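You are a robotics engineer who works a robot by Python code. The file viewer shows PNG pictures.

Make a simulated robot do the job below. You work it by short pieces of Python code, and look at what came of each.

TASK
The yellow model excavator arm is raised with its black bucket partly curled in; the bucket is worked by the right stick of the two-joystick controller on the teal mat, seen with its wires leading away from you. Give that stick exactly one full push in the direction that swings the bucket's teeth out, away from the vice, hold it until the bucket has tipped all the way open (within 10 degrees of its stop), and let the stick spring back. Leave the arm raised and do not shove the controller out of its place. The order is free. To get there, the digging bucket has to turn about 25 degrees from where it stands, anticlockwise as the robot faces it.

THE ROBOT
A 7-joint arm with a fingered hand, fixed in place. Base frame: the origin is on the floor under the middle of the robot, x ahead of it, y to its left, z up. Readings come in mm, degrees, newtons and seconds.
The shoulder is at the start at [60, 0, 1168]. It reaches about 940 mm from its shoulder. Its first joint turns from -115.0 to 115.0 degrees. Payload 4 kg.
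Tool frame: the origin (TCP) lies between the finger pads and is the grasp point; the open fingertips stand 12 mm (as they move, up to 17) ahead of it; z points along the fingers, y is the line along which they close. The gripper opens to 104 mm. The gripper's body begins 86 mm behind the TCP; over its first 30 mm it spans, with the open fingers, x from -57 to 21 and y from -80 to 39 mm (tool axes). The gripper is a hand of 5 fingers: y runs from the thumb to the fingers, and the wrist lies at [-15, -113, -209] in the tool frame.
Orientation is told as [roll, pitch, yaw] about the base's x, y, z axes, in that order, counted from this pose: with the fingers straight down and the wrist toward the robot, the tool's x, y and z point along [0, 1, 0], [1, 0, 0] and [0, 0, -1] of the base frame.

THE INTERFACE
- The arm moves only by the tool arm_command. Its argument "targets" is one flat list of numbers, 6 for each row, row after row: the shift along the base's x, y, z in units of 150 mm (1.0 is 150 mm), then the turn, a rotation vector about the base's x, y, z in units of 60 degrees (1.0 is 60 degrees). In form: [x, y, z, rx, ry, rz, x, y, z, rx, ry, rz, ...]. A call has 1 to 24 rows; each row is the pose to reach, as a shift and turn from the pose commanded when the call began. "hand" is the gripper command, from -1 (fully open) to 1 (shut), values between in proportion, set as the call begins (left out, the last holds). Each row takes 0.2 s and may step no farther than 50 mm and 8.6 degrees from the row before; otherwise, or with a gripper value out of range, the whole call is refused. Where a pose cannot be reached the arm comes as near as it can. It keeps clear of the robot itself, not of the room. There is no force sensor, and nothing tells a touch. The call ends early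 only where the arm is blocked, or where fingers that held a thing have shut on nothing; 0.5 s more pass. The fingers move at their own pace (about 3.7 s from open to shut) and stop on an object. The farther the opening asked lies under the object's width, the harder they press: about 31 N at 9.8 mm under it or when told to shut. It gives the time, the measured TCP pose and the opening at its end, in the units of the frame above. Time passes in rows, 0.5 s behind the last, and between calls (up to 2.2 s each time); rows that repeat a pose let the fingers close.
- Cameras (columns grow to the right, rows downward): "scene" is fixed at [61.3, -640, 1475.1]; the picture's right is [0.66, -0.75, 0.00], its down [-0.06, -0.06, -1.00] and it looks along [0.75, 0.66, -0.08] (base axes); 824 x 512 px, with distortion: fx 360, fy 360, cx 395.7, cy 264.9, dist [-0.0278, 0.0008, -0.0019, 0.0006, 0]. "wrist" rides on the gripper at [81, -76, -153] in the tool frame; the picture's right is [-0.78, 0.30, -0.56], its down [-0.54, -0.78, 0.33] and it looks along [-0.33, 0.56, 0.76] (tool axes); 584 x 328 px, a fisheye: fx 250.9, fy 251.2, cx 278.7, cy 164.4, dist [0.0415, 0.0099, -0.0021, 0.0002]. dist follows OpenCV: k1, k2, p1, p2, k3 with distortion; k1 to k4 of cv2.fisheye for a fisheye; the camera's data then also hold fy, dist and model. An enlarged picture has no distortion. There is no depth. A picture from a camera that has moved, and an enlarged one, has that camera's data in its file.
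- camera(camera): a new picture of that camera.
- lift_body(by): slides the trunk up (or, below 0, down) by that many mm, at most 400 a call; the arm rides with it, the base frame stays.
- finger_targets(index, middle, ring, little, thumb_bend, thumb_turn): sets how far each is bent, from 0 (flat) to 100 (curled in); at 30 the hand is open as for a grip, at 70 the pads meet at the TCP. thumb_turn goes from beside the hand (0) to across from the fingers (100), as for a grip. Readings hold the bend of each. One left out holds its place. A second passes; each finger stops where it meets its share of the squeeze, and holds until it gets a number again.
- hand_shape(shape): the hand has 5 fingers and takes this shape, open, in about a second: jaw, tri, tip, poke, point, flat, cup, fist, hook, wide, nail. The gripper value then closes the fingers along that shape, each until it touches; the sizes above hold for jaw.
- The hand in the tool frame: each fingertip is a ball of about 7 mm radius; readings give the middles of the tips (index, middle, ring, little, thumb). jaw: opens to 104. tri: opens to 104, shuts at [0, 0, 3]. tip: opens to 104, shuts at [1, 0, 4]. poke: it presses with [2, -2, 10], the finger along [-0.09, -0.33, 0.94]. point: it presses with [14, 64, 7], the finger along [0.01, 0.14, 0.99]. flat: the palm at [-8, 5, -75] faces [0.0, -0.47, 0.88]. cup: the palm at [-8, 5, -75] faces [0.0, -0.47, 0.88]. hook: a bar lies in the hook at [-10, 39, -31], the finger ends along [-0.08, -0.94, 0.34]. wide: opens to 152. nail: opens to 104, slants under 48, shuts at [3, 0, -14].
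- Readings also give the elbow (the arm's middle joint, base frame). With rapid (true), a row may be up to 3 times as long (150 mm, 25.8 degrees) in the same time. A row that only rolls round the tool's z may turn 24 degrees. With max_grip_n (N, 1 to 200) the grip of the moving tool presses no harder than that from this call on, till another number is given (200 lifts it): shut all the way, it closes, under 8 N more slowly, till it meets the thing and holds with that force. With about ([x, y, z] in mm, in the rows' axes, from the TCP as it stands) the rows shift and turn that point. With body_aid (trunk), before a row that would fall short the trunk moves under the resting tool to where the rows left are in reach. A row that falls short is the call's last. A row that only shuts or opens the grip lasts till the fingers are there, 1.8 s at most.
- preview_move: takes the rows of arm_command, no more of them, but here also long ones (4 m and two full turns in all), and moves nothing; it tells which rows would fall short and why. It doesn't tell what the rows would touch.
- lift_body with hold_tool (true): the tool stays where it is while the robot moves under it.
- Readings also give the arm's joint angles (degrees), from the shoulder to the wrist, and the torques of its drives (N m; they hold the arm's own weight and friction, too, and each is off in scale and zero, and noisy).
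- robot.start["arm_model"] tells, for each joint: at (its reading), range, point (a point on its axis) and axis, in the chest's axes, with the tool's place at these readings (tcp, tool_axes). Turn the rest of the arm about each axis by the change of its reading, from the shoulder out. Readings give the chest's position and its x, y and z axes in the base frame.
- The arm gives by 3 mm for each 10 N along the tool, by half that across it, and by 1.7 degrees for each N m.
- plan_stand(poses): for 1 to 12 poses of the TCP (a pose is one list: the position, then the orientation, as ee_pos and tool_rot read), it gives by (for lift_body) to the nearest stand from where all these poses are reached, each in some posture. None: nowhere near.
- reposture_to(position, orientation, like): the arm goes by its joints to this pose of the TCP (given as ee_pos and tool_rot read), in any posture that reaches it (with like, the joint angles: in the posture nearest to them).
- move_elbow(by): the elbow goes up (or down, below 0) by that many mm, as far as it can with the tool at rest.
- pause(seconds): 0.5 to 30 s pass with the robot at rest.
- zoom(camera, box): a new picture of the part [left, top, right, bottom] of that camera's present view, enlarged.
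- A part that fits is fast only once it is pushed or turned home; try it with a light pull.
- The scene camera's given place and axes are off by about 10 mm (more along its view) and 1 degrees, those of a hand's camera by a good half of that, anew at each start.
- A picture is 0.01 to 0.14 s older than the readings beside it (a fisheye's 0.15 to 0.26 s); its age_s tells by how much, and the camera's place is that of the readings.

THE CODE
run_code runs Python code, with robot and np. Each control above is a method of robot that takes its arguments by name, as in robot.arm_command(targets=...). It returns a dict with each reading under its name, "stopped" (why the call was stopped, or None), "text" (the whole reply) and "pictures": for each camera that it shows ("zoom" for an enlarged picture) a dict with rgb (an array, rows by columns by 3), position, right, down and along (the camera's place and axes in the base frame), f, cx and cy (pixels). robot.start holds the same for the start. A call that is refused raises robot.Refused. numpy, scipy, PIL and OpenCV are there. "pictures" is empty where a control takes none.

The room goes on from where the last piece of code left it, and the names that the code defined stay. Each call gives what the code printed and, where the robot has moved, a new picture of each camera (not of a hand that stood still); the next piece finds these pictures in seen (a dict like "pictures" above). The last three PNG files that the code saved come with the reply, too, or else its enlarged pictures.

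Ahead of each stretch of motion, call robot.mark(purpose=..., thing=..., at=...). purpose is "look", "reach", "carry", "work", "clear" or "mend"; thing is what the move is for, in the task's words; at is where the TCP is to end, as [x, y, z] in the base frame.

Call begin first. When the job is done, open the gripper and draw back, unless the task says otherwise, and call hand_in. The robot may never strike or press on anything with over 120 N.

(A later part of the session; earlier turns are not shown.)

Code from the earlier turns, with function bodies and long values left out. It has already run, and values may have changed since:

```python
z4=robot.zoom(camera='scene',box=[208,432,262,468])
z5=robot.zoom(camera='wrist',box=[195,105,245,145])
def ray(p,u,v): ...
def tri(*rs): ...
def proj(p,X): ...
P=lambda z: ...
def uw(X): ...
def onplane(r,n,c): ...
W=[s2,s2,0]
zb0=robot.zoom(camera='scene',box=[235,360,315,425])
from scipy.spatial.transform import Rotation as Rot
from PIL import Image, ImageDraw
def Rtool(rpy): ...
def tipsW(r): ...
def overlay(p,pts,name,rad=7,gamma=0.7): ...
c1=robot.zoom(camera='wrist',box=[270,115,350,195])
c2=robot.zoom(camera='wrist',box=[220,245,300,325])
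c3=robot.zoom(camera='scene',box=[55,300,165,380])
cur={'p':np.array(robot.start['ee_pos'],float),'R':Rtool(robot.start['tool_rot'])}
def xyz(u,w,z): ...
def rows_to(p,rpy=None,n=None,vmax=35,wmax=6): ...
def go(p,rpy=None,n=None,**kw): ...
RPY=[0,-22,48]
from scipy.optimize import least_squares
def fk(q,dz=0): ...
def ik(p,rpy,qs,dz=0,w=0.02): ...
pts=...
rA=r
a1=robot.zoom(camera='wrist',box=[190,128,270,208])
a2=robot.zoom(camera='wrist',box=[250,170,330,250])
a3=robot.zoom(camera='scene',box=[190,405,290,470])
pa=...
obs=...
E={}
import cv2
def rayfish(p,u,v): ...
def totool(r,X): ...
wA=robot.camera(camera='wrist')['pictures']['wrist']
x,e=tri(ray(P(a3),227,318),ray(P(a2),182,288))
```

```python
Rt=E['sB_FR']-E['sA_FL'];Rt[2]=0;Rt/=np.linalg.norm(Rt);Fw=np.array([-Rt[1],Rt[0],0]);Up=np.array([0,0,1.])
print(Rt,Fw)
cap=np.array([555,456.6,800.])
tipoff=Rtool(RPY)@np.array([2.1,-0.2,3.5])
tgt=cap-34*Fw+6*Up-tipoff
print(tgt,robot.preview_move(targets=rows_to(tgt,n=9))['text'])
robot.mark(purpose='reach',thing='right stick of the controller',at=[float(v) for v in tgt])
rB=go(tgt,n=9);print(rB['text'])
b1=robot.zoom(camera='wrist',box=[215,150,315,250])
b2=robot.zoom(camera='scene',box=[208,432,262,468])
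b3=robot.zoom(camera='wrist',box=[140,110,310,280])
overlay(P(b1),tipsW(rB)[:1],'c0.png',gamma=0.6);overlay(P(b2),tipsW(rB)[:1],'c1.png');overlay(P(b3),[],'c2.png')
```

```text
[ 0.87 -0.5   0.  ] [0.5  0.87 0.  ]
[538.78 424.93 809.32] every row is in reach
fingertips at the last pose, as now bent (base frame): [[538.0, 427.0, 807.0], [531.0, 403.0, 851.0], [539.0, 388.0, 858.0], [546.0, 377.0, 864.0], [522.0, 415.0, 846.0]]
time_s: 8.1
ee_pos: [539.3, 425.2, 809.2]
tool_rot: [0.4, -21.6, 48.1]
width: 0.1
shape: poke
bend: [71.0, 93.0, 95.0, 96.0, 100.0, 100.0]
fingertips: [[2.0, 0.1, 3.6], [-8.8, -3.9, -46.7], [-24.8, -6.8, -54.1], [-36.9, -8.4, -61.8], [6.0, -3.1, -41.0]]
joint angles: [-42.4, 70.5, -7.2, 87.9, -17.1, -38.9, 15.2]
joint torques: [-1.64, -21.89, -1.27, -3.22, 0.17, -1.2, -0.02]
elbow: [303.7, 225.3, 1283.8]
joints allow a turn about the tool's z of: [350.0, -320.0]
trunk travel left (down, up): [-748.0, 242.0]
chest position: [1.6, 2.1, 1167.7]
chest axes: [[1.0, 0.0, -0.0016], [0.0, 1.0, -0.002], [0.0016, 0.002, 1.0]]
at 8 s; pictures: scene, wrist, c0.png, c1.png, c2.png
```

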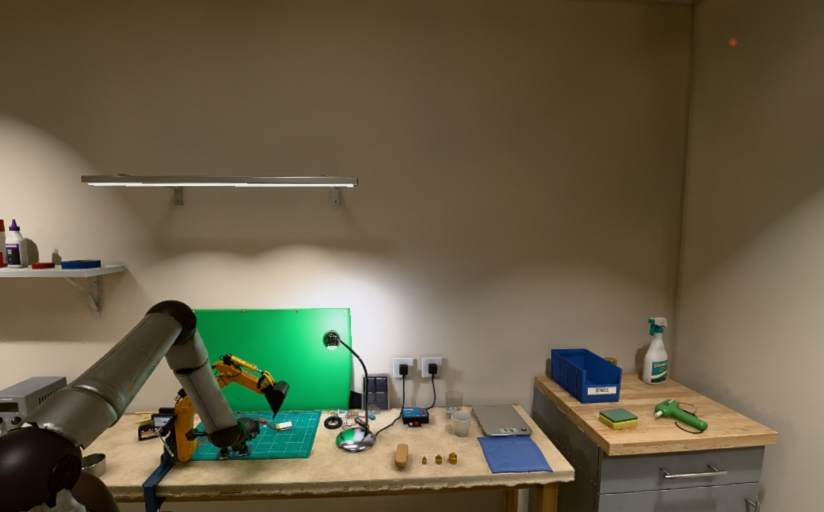

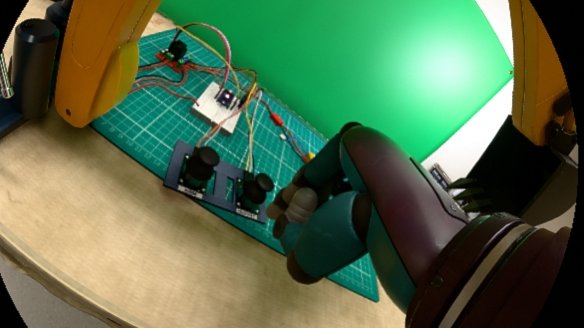

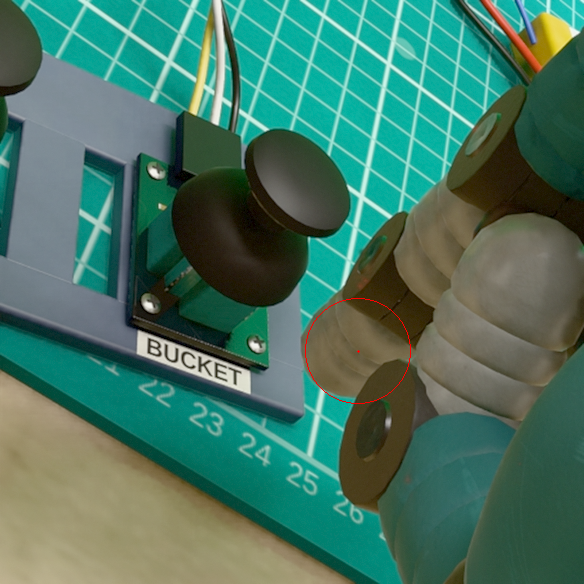

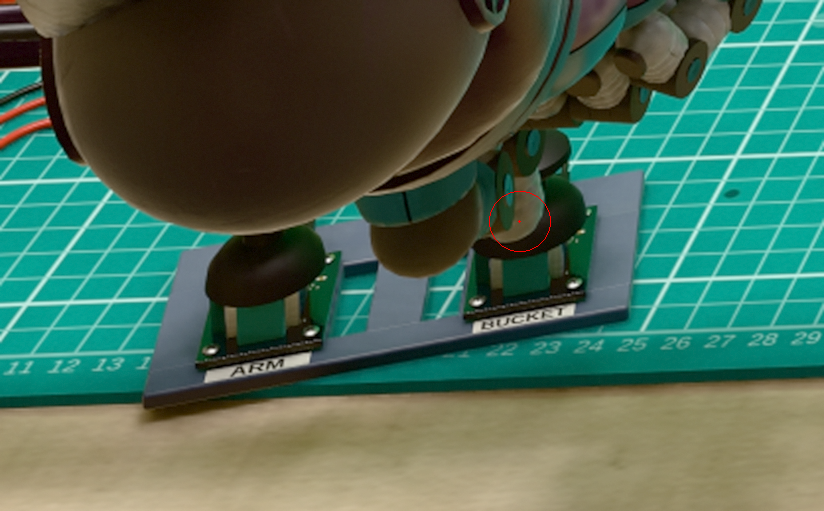

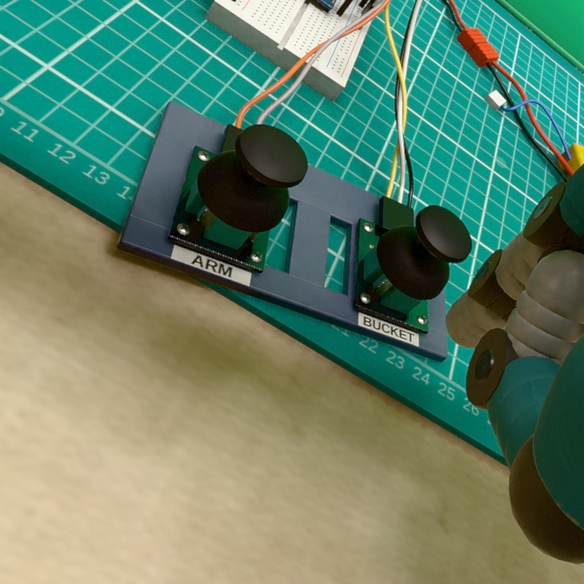

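```python
O=[] # (cam, pic, key or point, uv, sigma mm)
for k,(a,b) in obs.items():
    s=0.5 if k in('FL','FR') else 0.3
    O+= [('s',P(z4),k,a,s),('w0',P(z5),k,b,s),('w1',P(a1),k,pa[k],s)]
O+=[('w0',P(z5),'sB_BL',(299,253),.3),('w1',P(a1),'sB_BL',(373,283),.3),('w0',P(z5),'sA_BL',(143,308),.3),('w1',P(a1),'sA_BL',(151,178),.3)]
for k,c in {'bucketcap':(297,183),'sB_FL':(150,303),'sB_FR':(256,344),'sB_BL':(156,170),'FR':(304,412)}.items(): O.append(('w2',P(b1),k,c,0.25))
for k,c in {'armcap':(272,156),'sA_FL':(183,230),'sA_FR':(254,257),'sA_BL':(203,156),'FL':(120,237)}.items(): O.append(('w2',P(b3),k,c,0.3))
T0=tipsW(robot.start);TA=tipsW(rA);TB=tipsW(rB)
O+=[('w0',P(c1),T0[0],(151,275),.7),('w0',P(c1),T0[1],(250,349),.7),('w0',P(c1),T0[2],(361,402),.7),('w0',P(c2),T0[4],(244,276),.8),
('w1',P(a2),TA[0],(181,288),.5),('w2',P(b1),TB[0],(353,350),.5),('s',P(a3),TA[0],(226,318),.7),('s',P(b2),TB[0],(514,214),.6),('s',P(c3),T0[4],(174,425),1.5)]
keys=sorted({o[2] for o in O if isinstance(o[2],str)})
def corr(p,v):
    A=np.array([p['right'],p['down'],p['along']]).T
    A2=A@Rot.from_rotvec(v[3:],degrees=True).as_matrix()
    q=dict(p);q['position']=p['position']+A@v[:3];q['right'],q['down'],q['along']=A2.T;return q
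def camv(x,c): return x[:6] if c=='s' else x[6:12]+x[12+6*int(c[1]):18+6*int(c[1])]
def res(x):
    X=dict(zip(keys,x[30:].reshape(-1,3)));out=[]
    for c,p,k,uv,s in O:
        q=corr(p,camv(x,c));Y=X[k] if isinstance(k,str) else k
        out+=list((proj(q,Y)-uv)*((Y-q['position'])@q['along'])/q['f']/s)
    return np.r_[out,x[:6]/[7,7,12,.7,.7,.7],x[6:12]/[3,3,5,.4,.4,.4],x[12:30]/np.tile([.6,.6,.6,.15,.15,.15],3)]
x0=np.r_[np.zeros(30),np.array([E.get(k,cap) for k in keys]).ravel()]
S=least_squares(res,x0);X=dict(zip(keys,S.x[30:].reshape(-1,3)))
sd=np.sqrt(np.diag(np.linalg.inv(S.jac.T@S.jac)))
print(S.cost,S.x[:30].reshape(-1,6))
for i,k in enumerate(keys): print(k,X[k],sd[30+3*i:33+3*i])
Rt=X['sB_FR']-X['sA_FL'];Rt[2]=0;Rt/=np.linalg.norm(Rt);Fw=np.array([-Rt[1],Rt[0],0]);cap=X['bucketcap'];B=np.array([Rt,Fw,Up])
print(Rt,'tip rel cap',B@(TB[0]-cap))
for k in keys: print(k,B@(X[k]-cap))
q=corr(P(b1),camv(S.x,'w2'))
im=Image.fromarray((255*(q['rgb']/255.)**.55).astype('uint8')).resize((1168,1168),Image.LANCZOS);d=ImageDraw.Draw(im)
for rad,h in((10,1),(10,-1),(13,-15)):
    d.line([tuple(2*proj(q,cap+h*Up+rad*(Rt*np.cos(t)+Fw*np.sin(t)))+.5) for t in np.linspace(0,6.283,60)],fill=(255,0,0))
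im.crop((200,150,900,850)).save('c0.png')
```

```text
28.61987221291485 [[-8.34 -4.36  2.22 -0.41  0.48  0.03]
 [ 2.84 -1.26 -6.05  0.06 -0.53  0.15]
 [ 0.16  0.22  0.38 -0.09 -0.11 -0.01]
 [-0.01 -0.17  0.64  0.12  0.11  0.05]
 [-0.04 -0.11 -1.12 -0.02 -0.07 -0.02]]
FL [478.79 486.78 765.01] [0.74 0.86 0.96]
FR [567.83 433.62 765.47] [0.88 0.71 0.92]
armcap [508.18 489.76 796.94] [0.71 0.72 0.77]
bucketcap [557.68 461.35 796.53] [0.76 0.68 0.76]
sA_BL [508.11 511.01 769.73] [0.76 0.8  0.89]
sA_FL [493.38 485.63 769.41] [0.7  0.78 0.84]
sA_FR [511.85 475.19 769.1 ] [0.72 0.75 0.84]
sB_BL [557.62 482.28 769.25] [0.88 0.77 0.93]
sB_FL [542.88 457.13 769.22] [0.76 0.71 0.83]
sB_FR [561.18 446.21 769.17] [0.78 0.7  0.83]
spot [609.25 462.82 762.27] [0.92 0.81 0.93]
[ 0.86 -0.5   0.  ] tip rel cap [  0.58 -38.7    9.37]
FL [-80.99 -17.67 -31.52]
FR [ 22.7  -18.87 -31.06]
armcap [-57.07  -0.32   0.41]
bucketcap [0. 0. 0.]
sA_BL [-67.82  18.01 -26.8 ]
sA_FL [-67.79 -11.33 -27.12]
sA_FR [-46.58 -11.07 -27.43]
sB_BL [-10.57  18.06 -27.28]
sB_FL [-10.67 -11.09 -27.31]
sB_FR [ 10.63 -11.33 -27.36]
spot [ 43.84  27.19 -34.26]
at 8 s; pictures: c0.png
```

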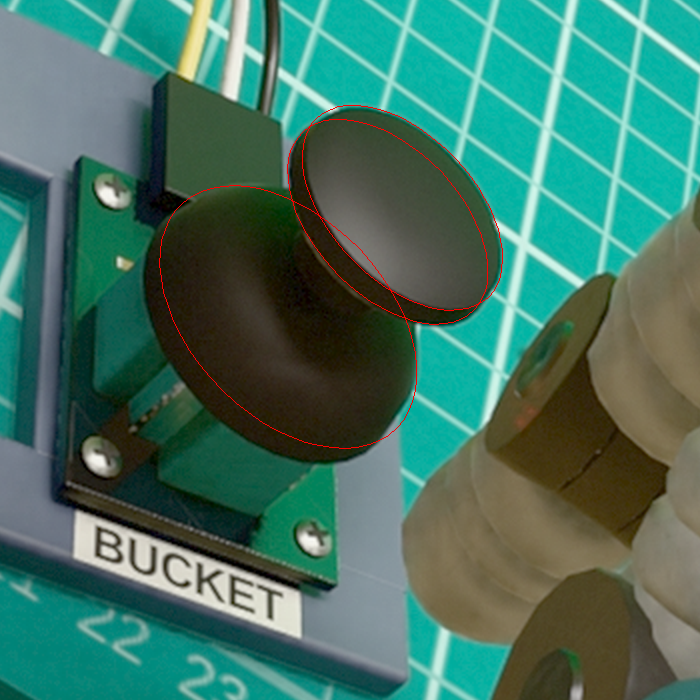

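```python
from scipy import ndimage as ndi
vS=camv(S.x,'s');vW=camv(S.x,'w2')
def bucket_angle(p):
    q=corr(p,vS);g=p['rgb'].astype(float)
    m=(g.max(2)<45);m=ndi.binary_opening(m,iterations=2)
    m[:,:300]=False
    lab,n=ndi.label(m);k=np.argmax(np.bincount(lab.ravel())[1:])+1;m=lab==k
    e=[]
    for rr in range(25,125,4):
        th=np.radians(np.arange(135,-20,-.1));uu=335+rr*np.cos(th);vv=272+rr*np.sin(th)
        i=np.argmax(ndi.map_coordinates(m.astype(float),[vv,uu],order=1)>.5)
        e.append(uw(onplane(ray(q,uu[i],vv[i]),W,650))[[0,2]])
    e=np.array(e);d=np.linalg.svd(e-e.mean(0))[2][0];d*=np.sign(d@(e[-1]-e[0]))
    return float(np.degrees(np.arctan2(d[1],d[0])))
BOX=[235,360,315,425]
ang0=bucket_angle(P(zb0));print(ang0,bucket_angle(P(robot.zoom(camera='scene',box=BOX))))
off=TB[0]-cur['p']
def tcp_for(rel): return cap+B.T@np.array(rel,float)-off
def stick_pts(af,ar,rad,h,L=20):
    Rr=Rot.from_rotvec(-Rt*af+Fw*ar,degrees=True).as_matrix()
    return [cap-L*Up+Rr@((h+L)*Up+rad*(Rt*np.cos(t)+Fw*np.sin(t))) for t in np.linspace(0,2*np.pi,73)]
def show_stick(p,af=0,ar=0,name='c0.png',sh=(0,0),L=20):
    q=corr(p,vW)
    im=Image.fromarray((255*(q['rgb']/255.)**.55).astype('uint8')).resize((1168,1168),Image.LANCZOS);d=ImageDraw.Draw(im)
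    for rad,h in((10,1),(13,-17.3)):
        d.line([tuple(2*(proj(q,Y)+sh)+.5) for Y in stick_pts(af,ar,rad,h,L)],fill=(255,0,0))
    for k in ('sB_FL','sB_FR','sB_BL'):
        c=2*(proj(q,X[k])+sh)+.5;d.ellipse([c[0]-4,c[1]-4,c[0]+4,c[1]+4],outline=(255,0,0))
    im.crop((200,250,1050,1100)).save(name)
def look(r):
    w=P(robot.zoom(camera='wrist',box=[215,150,315,250]));b=P(robot.zoom(camera='scene',box=BOX));s=P(robot.zoom(camera='scene',box=[208,432,262,468]))
    print('t',r['time_s'],'stopped',r['stopped'],'tip rel',B@(tipsW(r)[0]-cap),'bucket',round(bucket_angle(b)-ang0,2),r['joint torques'])
    show_stick(w);overlay(b,[],'c1.png',gamma=1);overlay(s,[],'c2.png')
    return w,b,s
t=tcp_for([0,-17.5,1.5])
robot.mark(purpose='reach',thing='right stick of the controller',at=[float(v) for v in t])
rC=go(t,n=4);LC=look(rC)
```

```text
-66.05493807049473 -66.05493807049473
t 9.3 stopped None tip rel [ -0.79 -18.21   1.67] bucket -0.01 [-1.61, -22.75, -0.84, -3.3, 0.12, -1.01, 0.0]
at 9 s; pictures: scene, wrist, c0.png, c1.png, c2.png
```

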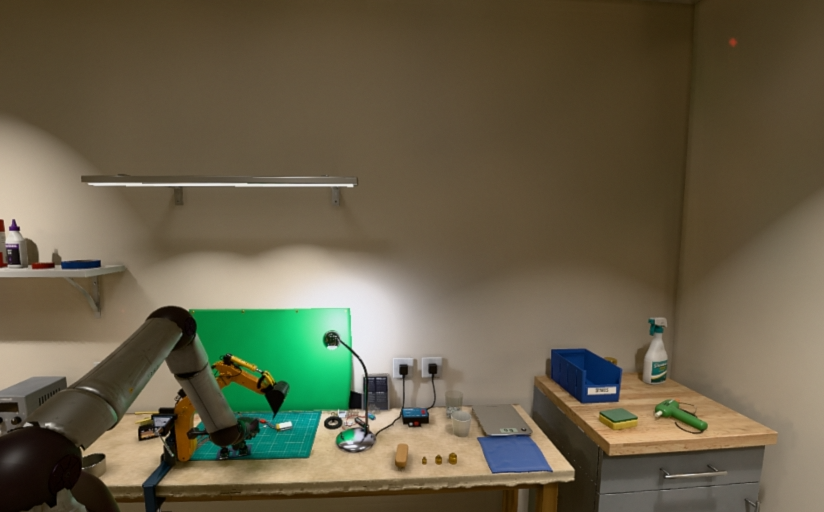

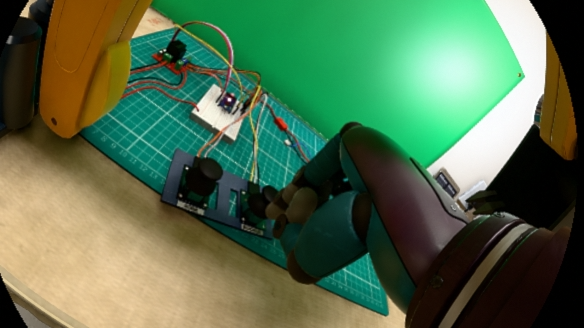

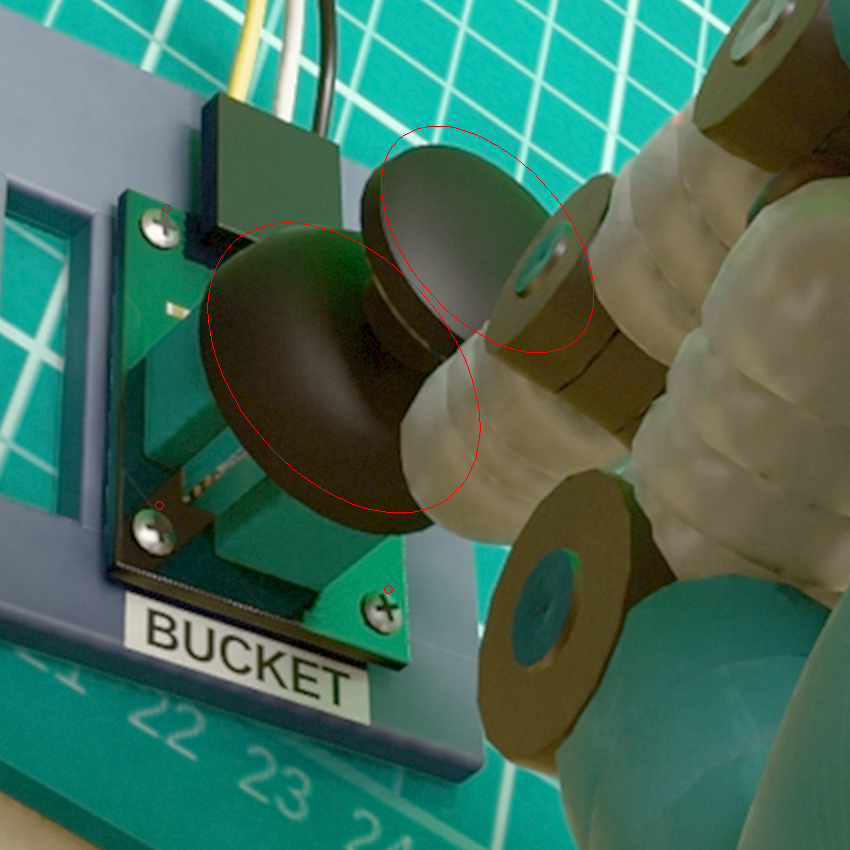

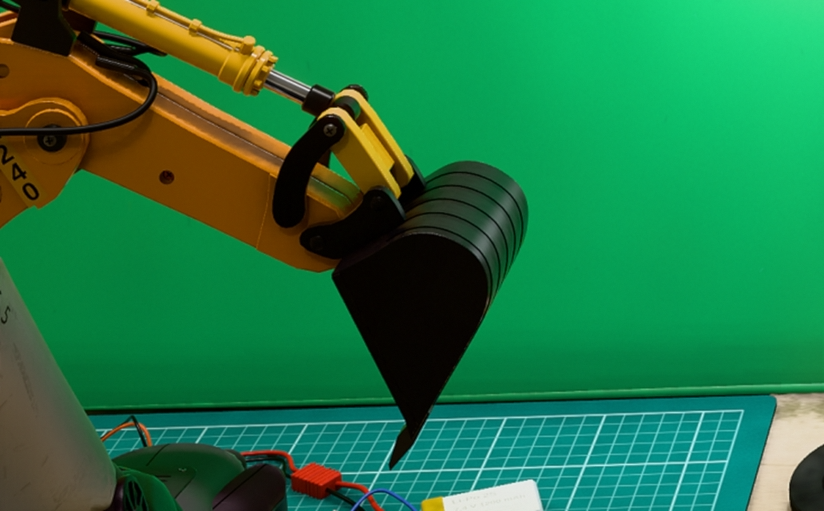

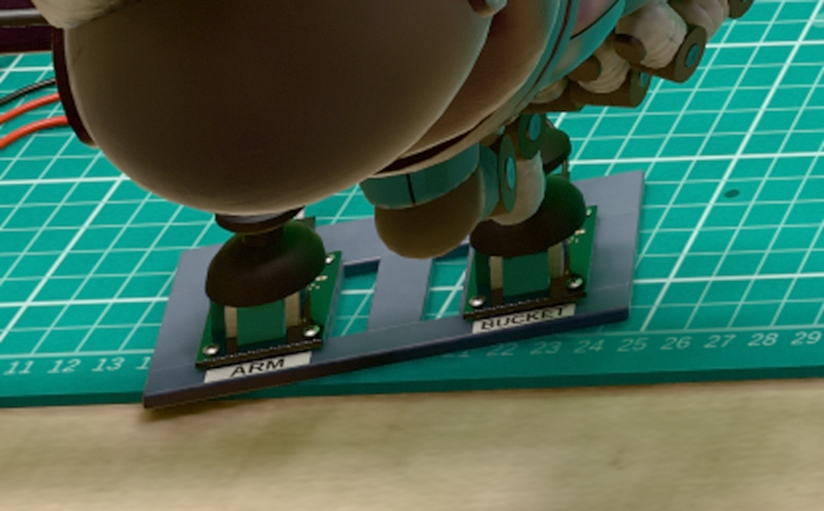

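```python
def track(p0,p1,c,h=14):
    a=cv2.cvtColor(p0['rgb'],cv2.COLOR_RGB2GRAY).astype('float32');b=cv2.cvtColor(p1['rgb'],cv2.COLOR_RGB2GRAY).astype('float32')
    T=a[c[1]-h:c[1]+h+1,c[0]-h:c[0]+h+1];m=25
    R_=cv2.matchTemplate(b[c[1]-h-m:c[1]+h+m+1,c[0]-h-m:c[0]+h+m+1],T,cv2.TM_CCOEFF_NORMED)
    j,i=np.unravel_index(R_.argmax(),R_.shape)
    if not(0<i<2*m and 0<j<2*m): return None
    f=lambda l,c_,r:0.5*(l-r)/(l-2*c_+r)
    return np.array([i-m+f(*R_[j,i-1:i+2]),j-m+f(*R_[j-1:j+2,i]),R_.max()])
feat={'spot':(732,193),'label':(522,318),'FR':(622,312),'BR':(640,176),'ARM':(258,368),'FL':(150,400)}
def plate(s):
    print({k:track(P(z4),s,c) for k,c in feat.items()})
plate(P(b2));plate(LC[2])
def side(ps,box,name,k=3,g=.55):
    ims=[Image.fromarray((255*(p['rgb']/255.)**g).astype('uint8')).crop(box) for p in ps]
    Image.fromarray(np.hstack([np.array(i.resize((i.width*k,i.height*k),Image.LANCZOS)) for i in ims])).save(name)
side([P(z4),P(b2),LC[2]],(450,100,660,340),'c1.png',k=2)
show_stick(LC[0],sh=np.array([-3,11]))
```

```text
{'spot': array([0.03, 0.02, 1.  ]), 'label': array([-0.01, -0.02,  1.  ]), 'FR': array([-0.19, -0.1 ,  0.99]), 'BR': array([0.02, 0.01, 0.98]), 'ARM': array([ 0.  , -0.02,  1.  ]), 'FL': array([-0.09, -0.06,  1.  ])}
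{'spot': array([ 0.04, -0.02,  1.  ]), 'label': array([-0.02, -0.09,  0.98]), 'FR': array([-1.37, -0.46,  0.86]), 'BR': array([ 0.06, -0.05,  0.98]), 'ARM': array([ 0.01, -0.13,  0.99]), 'FL': array([-0.16, -0.19,  0.99])}
at 9 s; pictures: c1.png, c0.png
```

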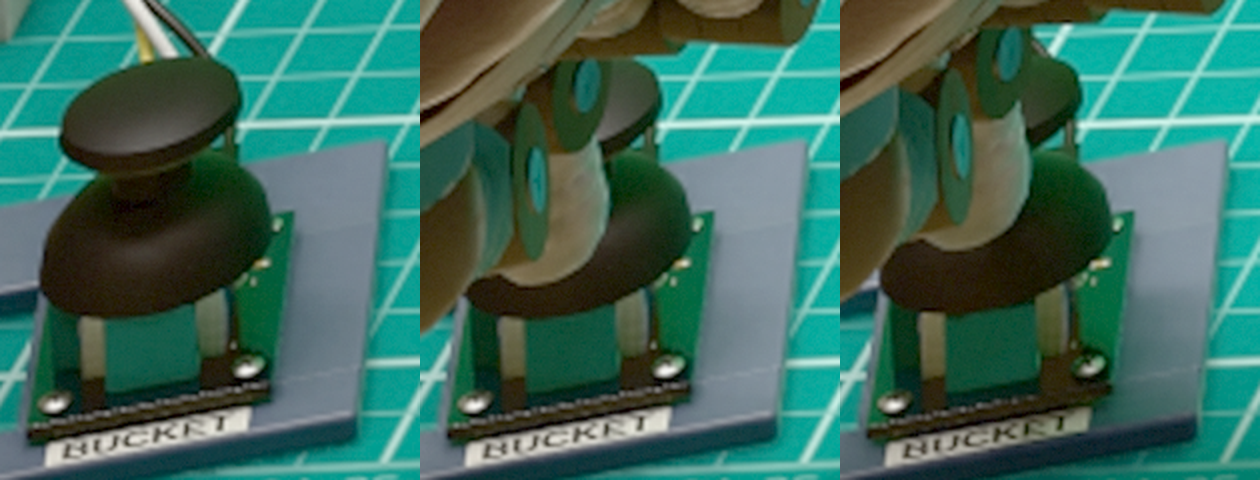

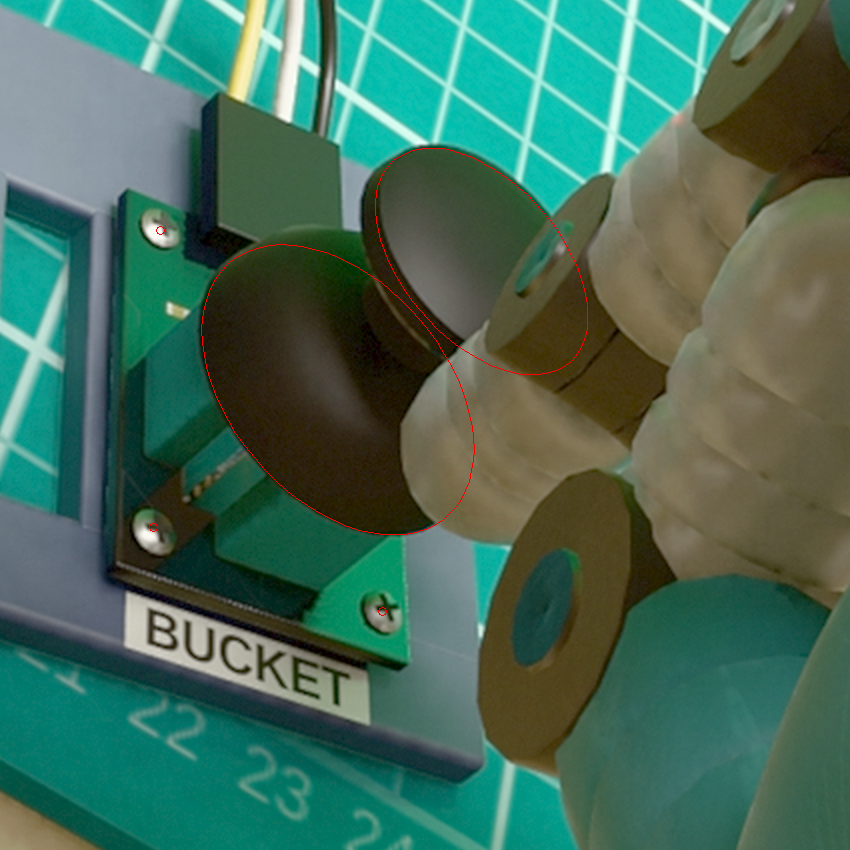

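```python
t=tcp_for([0.3,-15,1.5])
robot.mark(purpose='work',thing='right stick of the controller',at=[float(v) for v in t])
rD=go(t,n=2);LD=look(rD);plate(LD[2])
def shift(w):
    q=corr(w,vW);q0_=corr(LC[0],vW);out=[]
    for k in ('sB_FL','sB_BL'):
        c=proj(q0_,X[k])+[-3,11];ci=np.round(c).astype(int);d=track(LC[0],w,ci,h=16)
        if d is not None: out.append(c+d[:2]-proj(q,X[k]))
    return np.mean(out,0)
show_stick(LD[0],af=8,sh=shift(LD[0]))
```

```text
t 10.3 stopped None tip rel [ -0.85 -16.01   0.93] bucket 1.78 [-1.59, -22.38, -1.16, -3.48, 0.1, -1.07, 0.07]
{'spot': array([ 0.06, -0.16,  0.99]), 'label': array([-0.06, -0.36,  0.96]), 'FR': array([-1.03, -0.71,  0.81]), 'BR': array([ 0.11, -0.16,  0.96]), 'ARM': array([ 0.1 , -0.47,  0.96]), 'FL': array([-0.02, -0.65,  0.99])}
at 10 s; pictures: scene, wrist, c1.png, c2.png, c0.png
```

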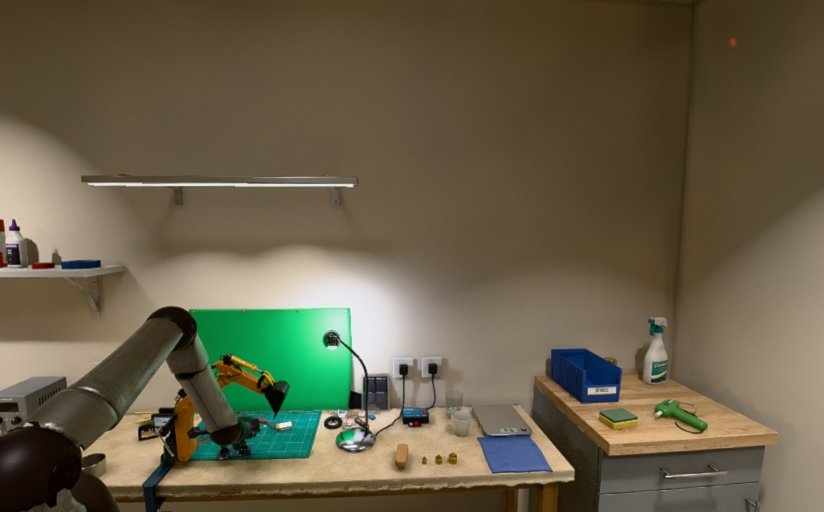

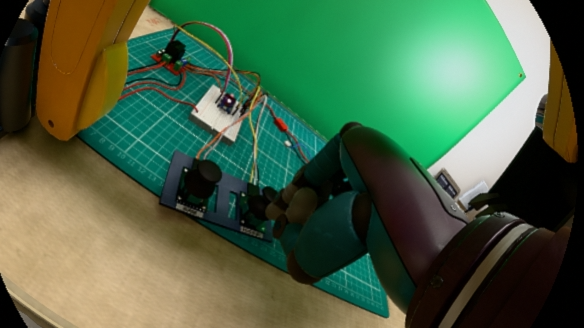

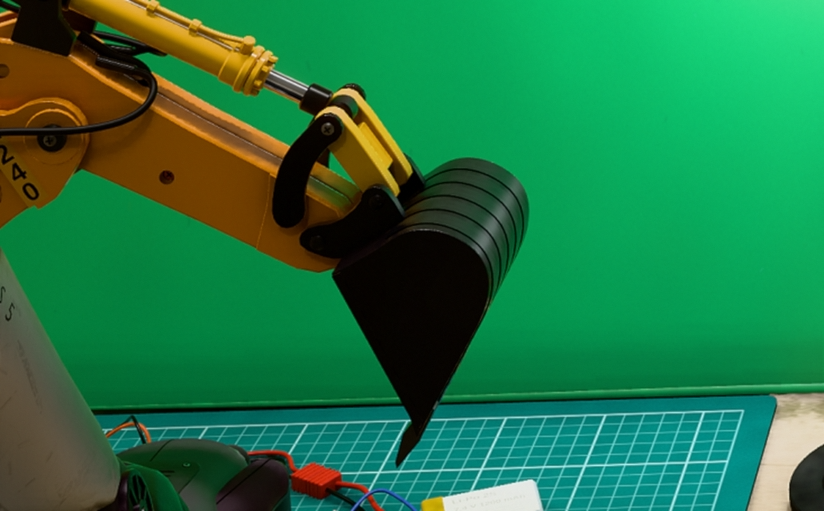

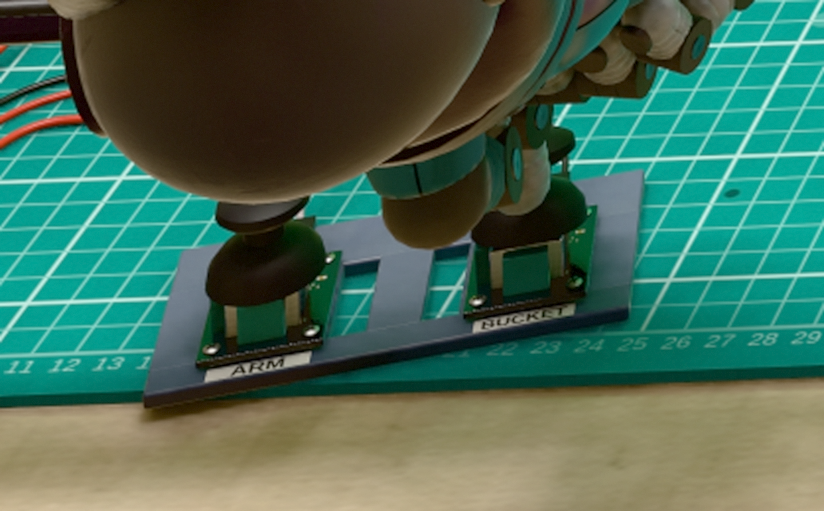

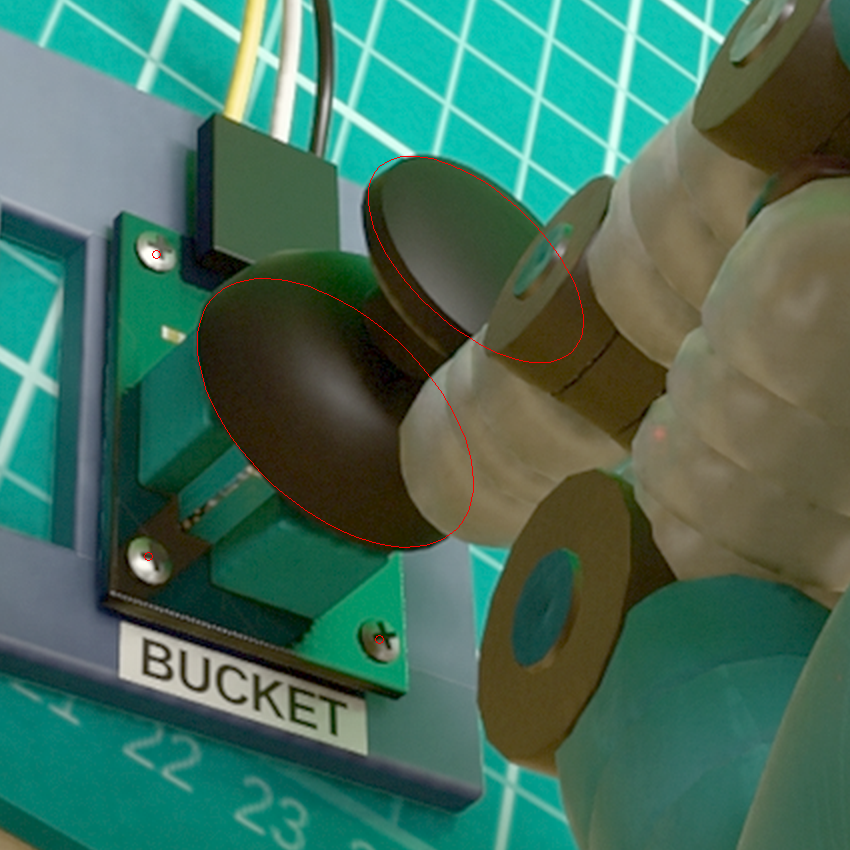

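```python
t=tcp_for([0.5,-9.5,2.5])
robot.mark(purpose='work',thing='right stick of the controller',at=[float(v) for v in t])
rE=go(t,n=3);LE=look(rE);plate(LE[2])
def screws(w):
    q=corr(w,vW);q0_=corr(LC[0],vW);out=[]
    a=cv2.cvtColor(LC[0]['rgb'],cv2.COLOR_RGB2GRAY);b=cv2.cvtColor(w['rgb'],cv2.COLOR_RGB2GRAY)
    for k in ('sB_FL','sB_BL'):
        c=proj(q0_,X[k])+[-3,11];ci=np.round(c).astype(int);e=proj(q,X[k]);ei=np.round(e).astype(int);h=18;m=45
        R_=cv2.matchTemplate(b[ei[1]-h-m:ei[1]+h+m+1,ei[0]-h-m:ei[0]+h+m+1],a[ci[1]-h:ci[1]+h+1,ci[0]-h:ci[0]+h+1],cv2.TM_CCOEFF_NORMED)
        j,i=np.unravel_index(R_.argmax(),R_.shape);out.append(ei+[i-m,j-m]+(c-ci)-e)
    return np.mean(out,0)
print(screws(LE[0]),rE['bend'])
show_stick(LE[0],af=22,sh=screws(LE[0]))
```

```text
t 11.2 stopped None tip rel [ -2.   -13.81   2.44] bucket 7.9 [-3.06, -22.5, -0.65, -3.98, 0.27, -1.13, -0.02]
{'spot': array([ 0.06, -0.32,  0.98]), 'label': array([ 8.95, -8.7 ,  0.95]), 'FR': array([  7.02, -10.74,   0.83]), 'BR': array([ 0.74, -0.79,  0.87]), 'ARM': array([ 8.76, -4.29,  0.97]), 'FL': array([ 7.7 , -1.89,  0.97])}
[10.73  1.36] [71.0, 93.0, 95.0, 96.0, 100.0, 100.0]
at 11 s; pictures: scene, wrist, c1.png, c2.png, c0.png
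```

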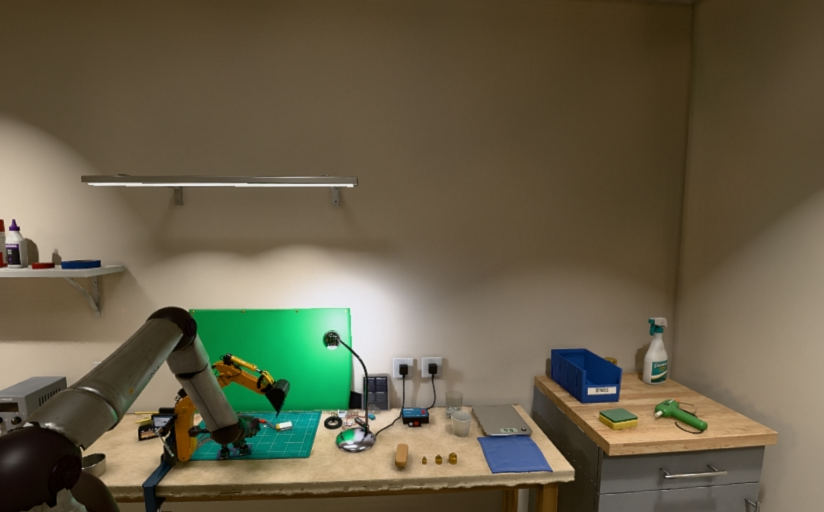

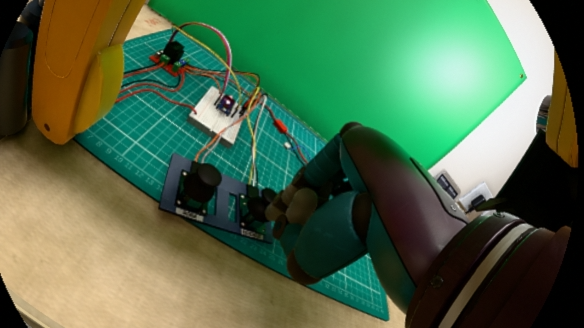

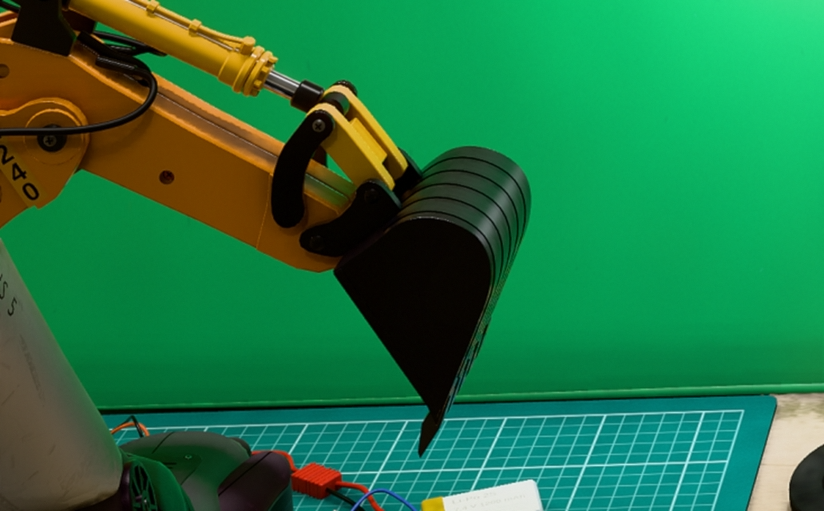

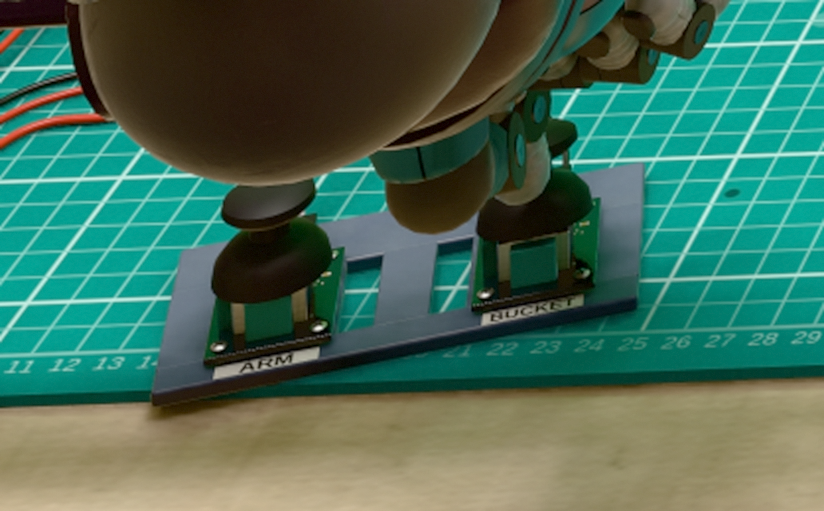

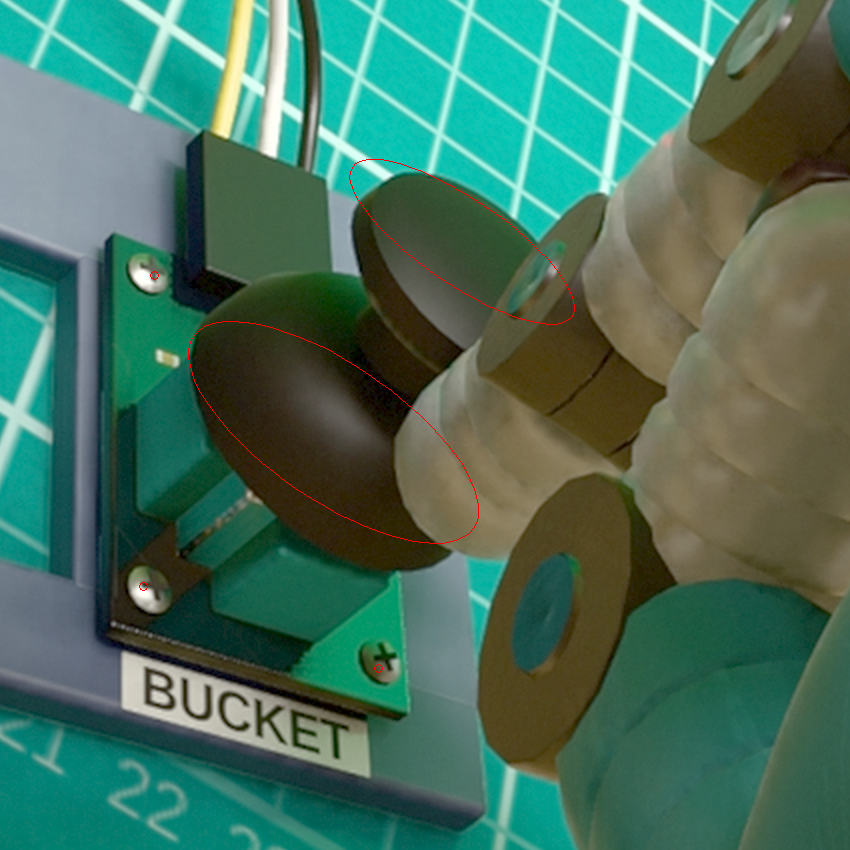

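```python
for r in (rB,rC,rD,rE): print(r['time_s'],B@(np.array(r['ee_pos'])-cap),r['tool_rot'],r['fingertips'][0],r['joint angles'],r['joint torques'])
print('cmd',B@(cur['p']-cap))
w=robot.zoom(camera='wrist',box=[215,150,315,250]);print(w['text'])
b=P(robot.zoom(camera='scene',box=BOX));print(bucket_angle(b)-ang0)
side([P(z4),LC[2],LD[2],LE[2]],(450,90,660,340),'c1.png',k=2)
side([LC[0],LD[0],LE[0]],(130,170,430,540),'c0.png',k=2)
s=P(robot.zoom(camera='scene',box=[140,350,320,480]));overlay(s,[],'c2.png')
```

```text
8.1 [  2.28 -40.49  12.67] [0.4, -21.6, 48.1] [2.0, 0.1, 3.6] [-42.4, 70.5, -7.2, 87.9, -17.1, -38.9, 15.2] [-1.64, -21.89, -1.27, -3.22, 0.17, -1.2, -0.02]
9.3 [  0.9  -20.01   4.97] [0.3, -21.7, 48.1] [2.0, 0.1, 3.6] [-43.0, 72.7, -6.7, 83.2, -16.4, -36.4, 15.3] [-1.61, -22.75, -0.84, -3.3, 0.12, -1.01, 0.0]
10.3 [  1.76 -17.31   4.17] [0.3, -21.7, 48.1] [2.8, -0.5, 3.3] [-42.9, 72.9, -6.6, 82.5, -16.6, -35.8, 15.5] [-1.59, -22.38, -1.16, -3.48, 0.1, -1.07, 0.07]
11.2 [  1.78 -13.37   5.37] [0.3, -21.7, 48.1] [3.6, -2.2, 2.3] [-42.9, 73.1, -6.5, 81.6, -16.7, -35.1, 15.6] [-3.06, -22.5, -0.65, -3.98, 0.27, -1.13, -0.02]
cmd [  1.89 -11.79   5.92]
5.56 times; it has an f, cx and cy of its own
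25.47387633090795
at 13 s; pictures: c1.png, c0.png, c2.png
```

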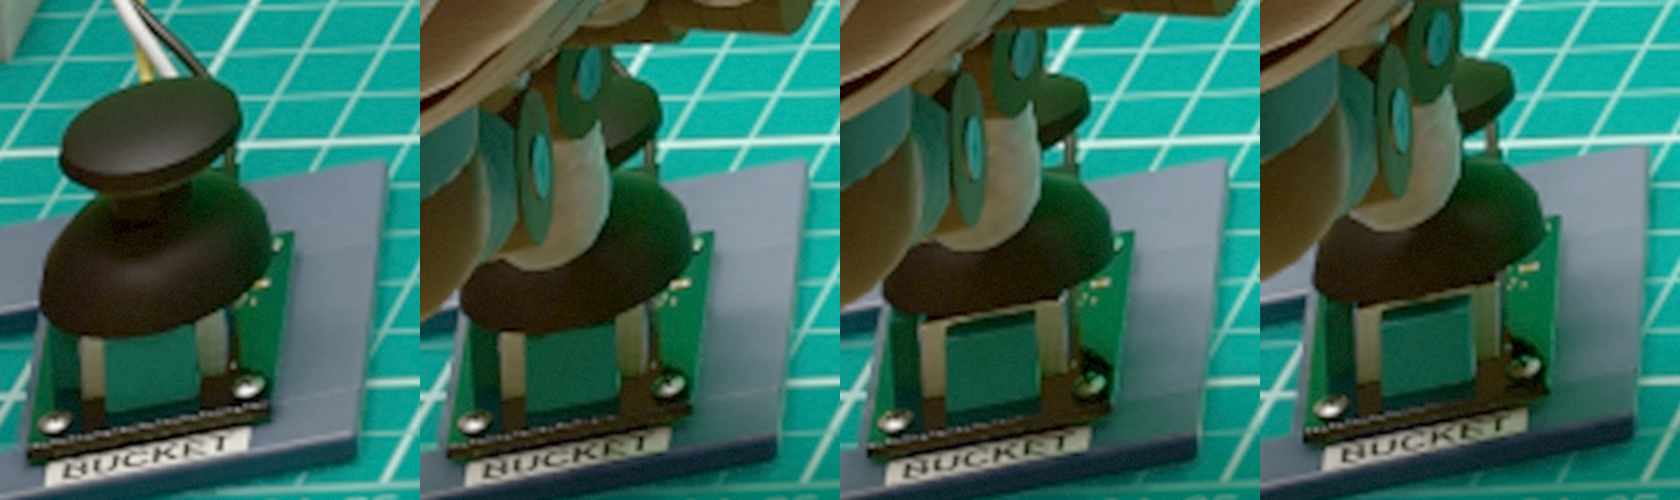

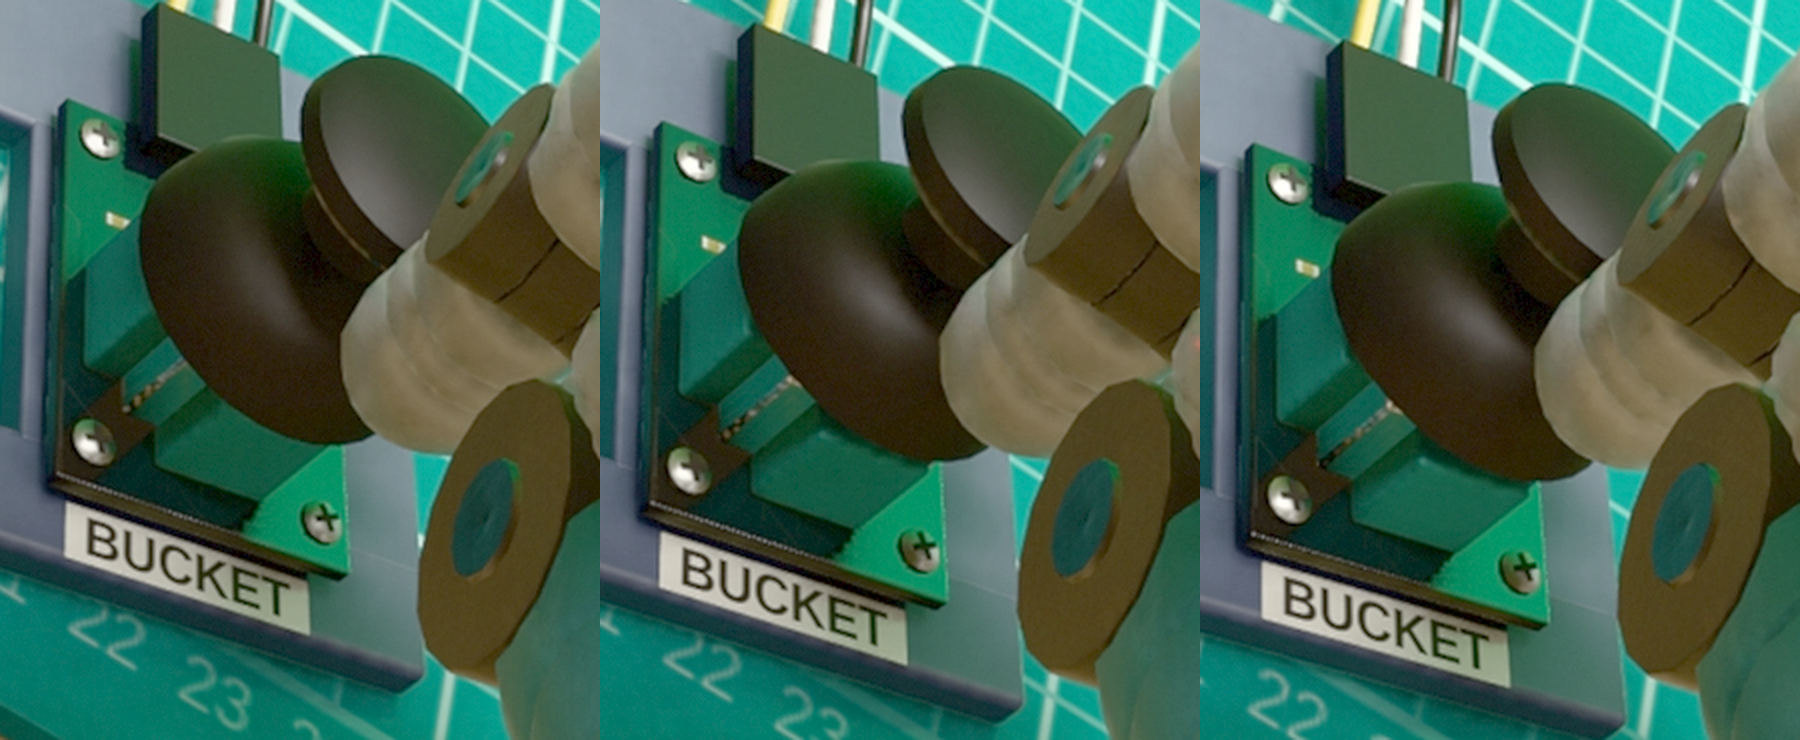

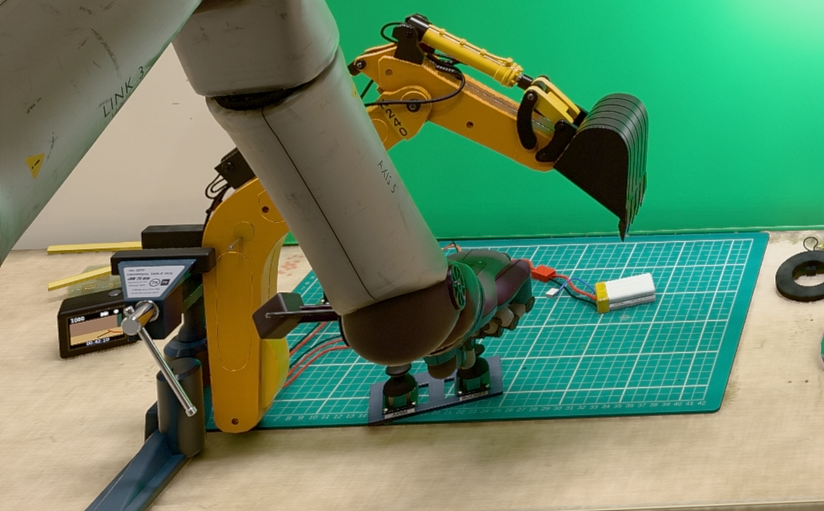

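```python
LF=look(rE);plate(LF[2])
side([LE[0],LF[0]],(130,170,430,540),'c0.png',k=3)
side([LD[2],LE[2],LF[2]],(450,90,660,340),'c2.png',k=3)
for L_ in (LC,LD,LE,LF): print(B@(L_[0]['position']-cap),L_[0]['age_s'])
```

```text
t 11.2 stopped None tip rel [ -2.   -13.81   2.44] bucket 25.41 [-3.06, -22.5, -0.65, -3.98, 0.27, -1.13, -0.02]
{'spot': array([ 0.59, -1.22,  0.98]), 'label': array([  6.06, -22.15,   0.88]), 'FR': None, 'BR': None, 'ARM': array([11.31, -9.07,  0.83]), 'FL': array([21.92, -4.13,  0.85])}
[-104.26 -128.81  118.07] 0.243
[-104.12 -126.07  118.77] 0.235
[-102.3  -122.24  119.77] 0.241
[-103.77 -120.31  119.67] 0.236
at 13 s; pictures: c1.png, c0.png, c2.png
```

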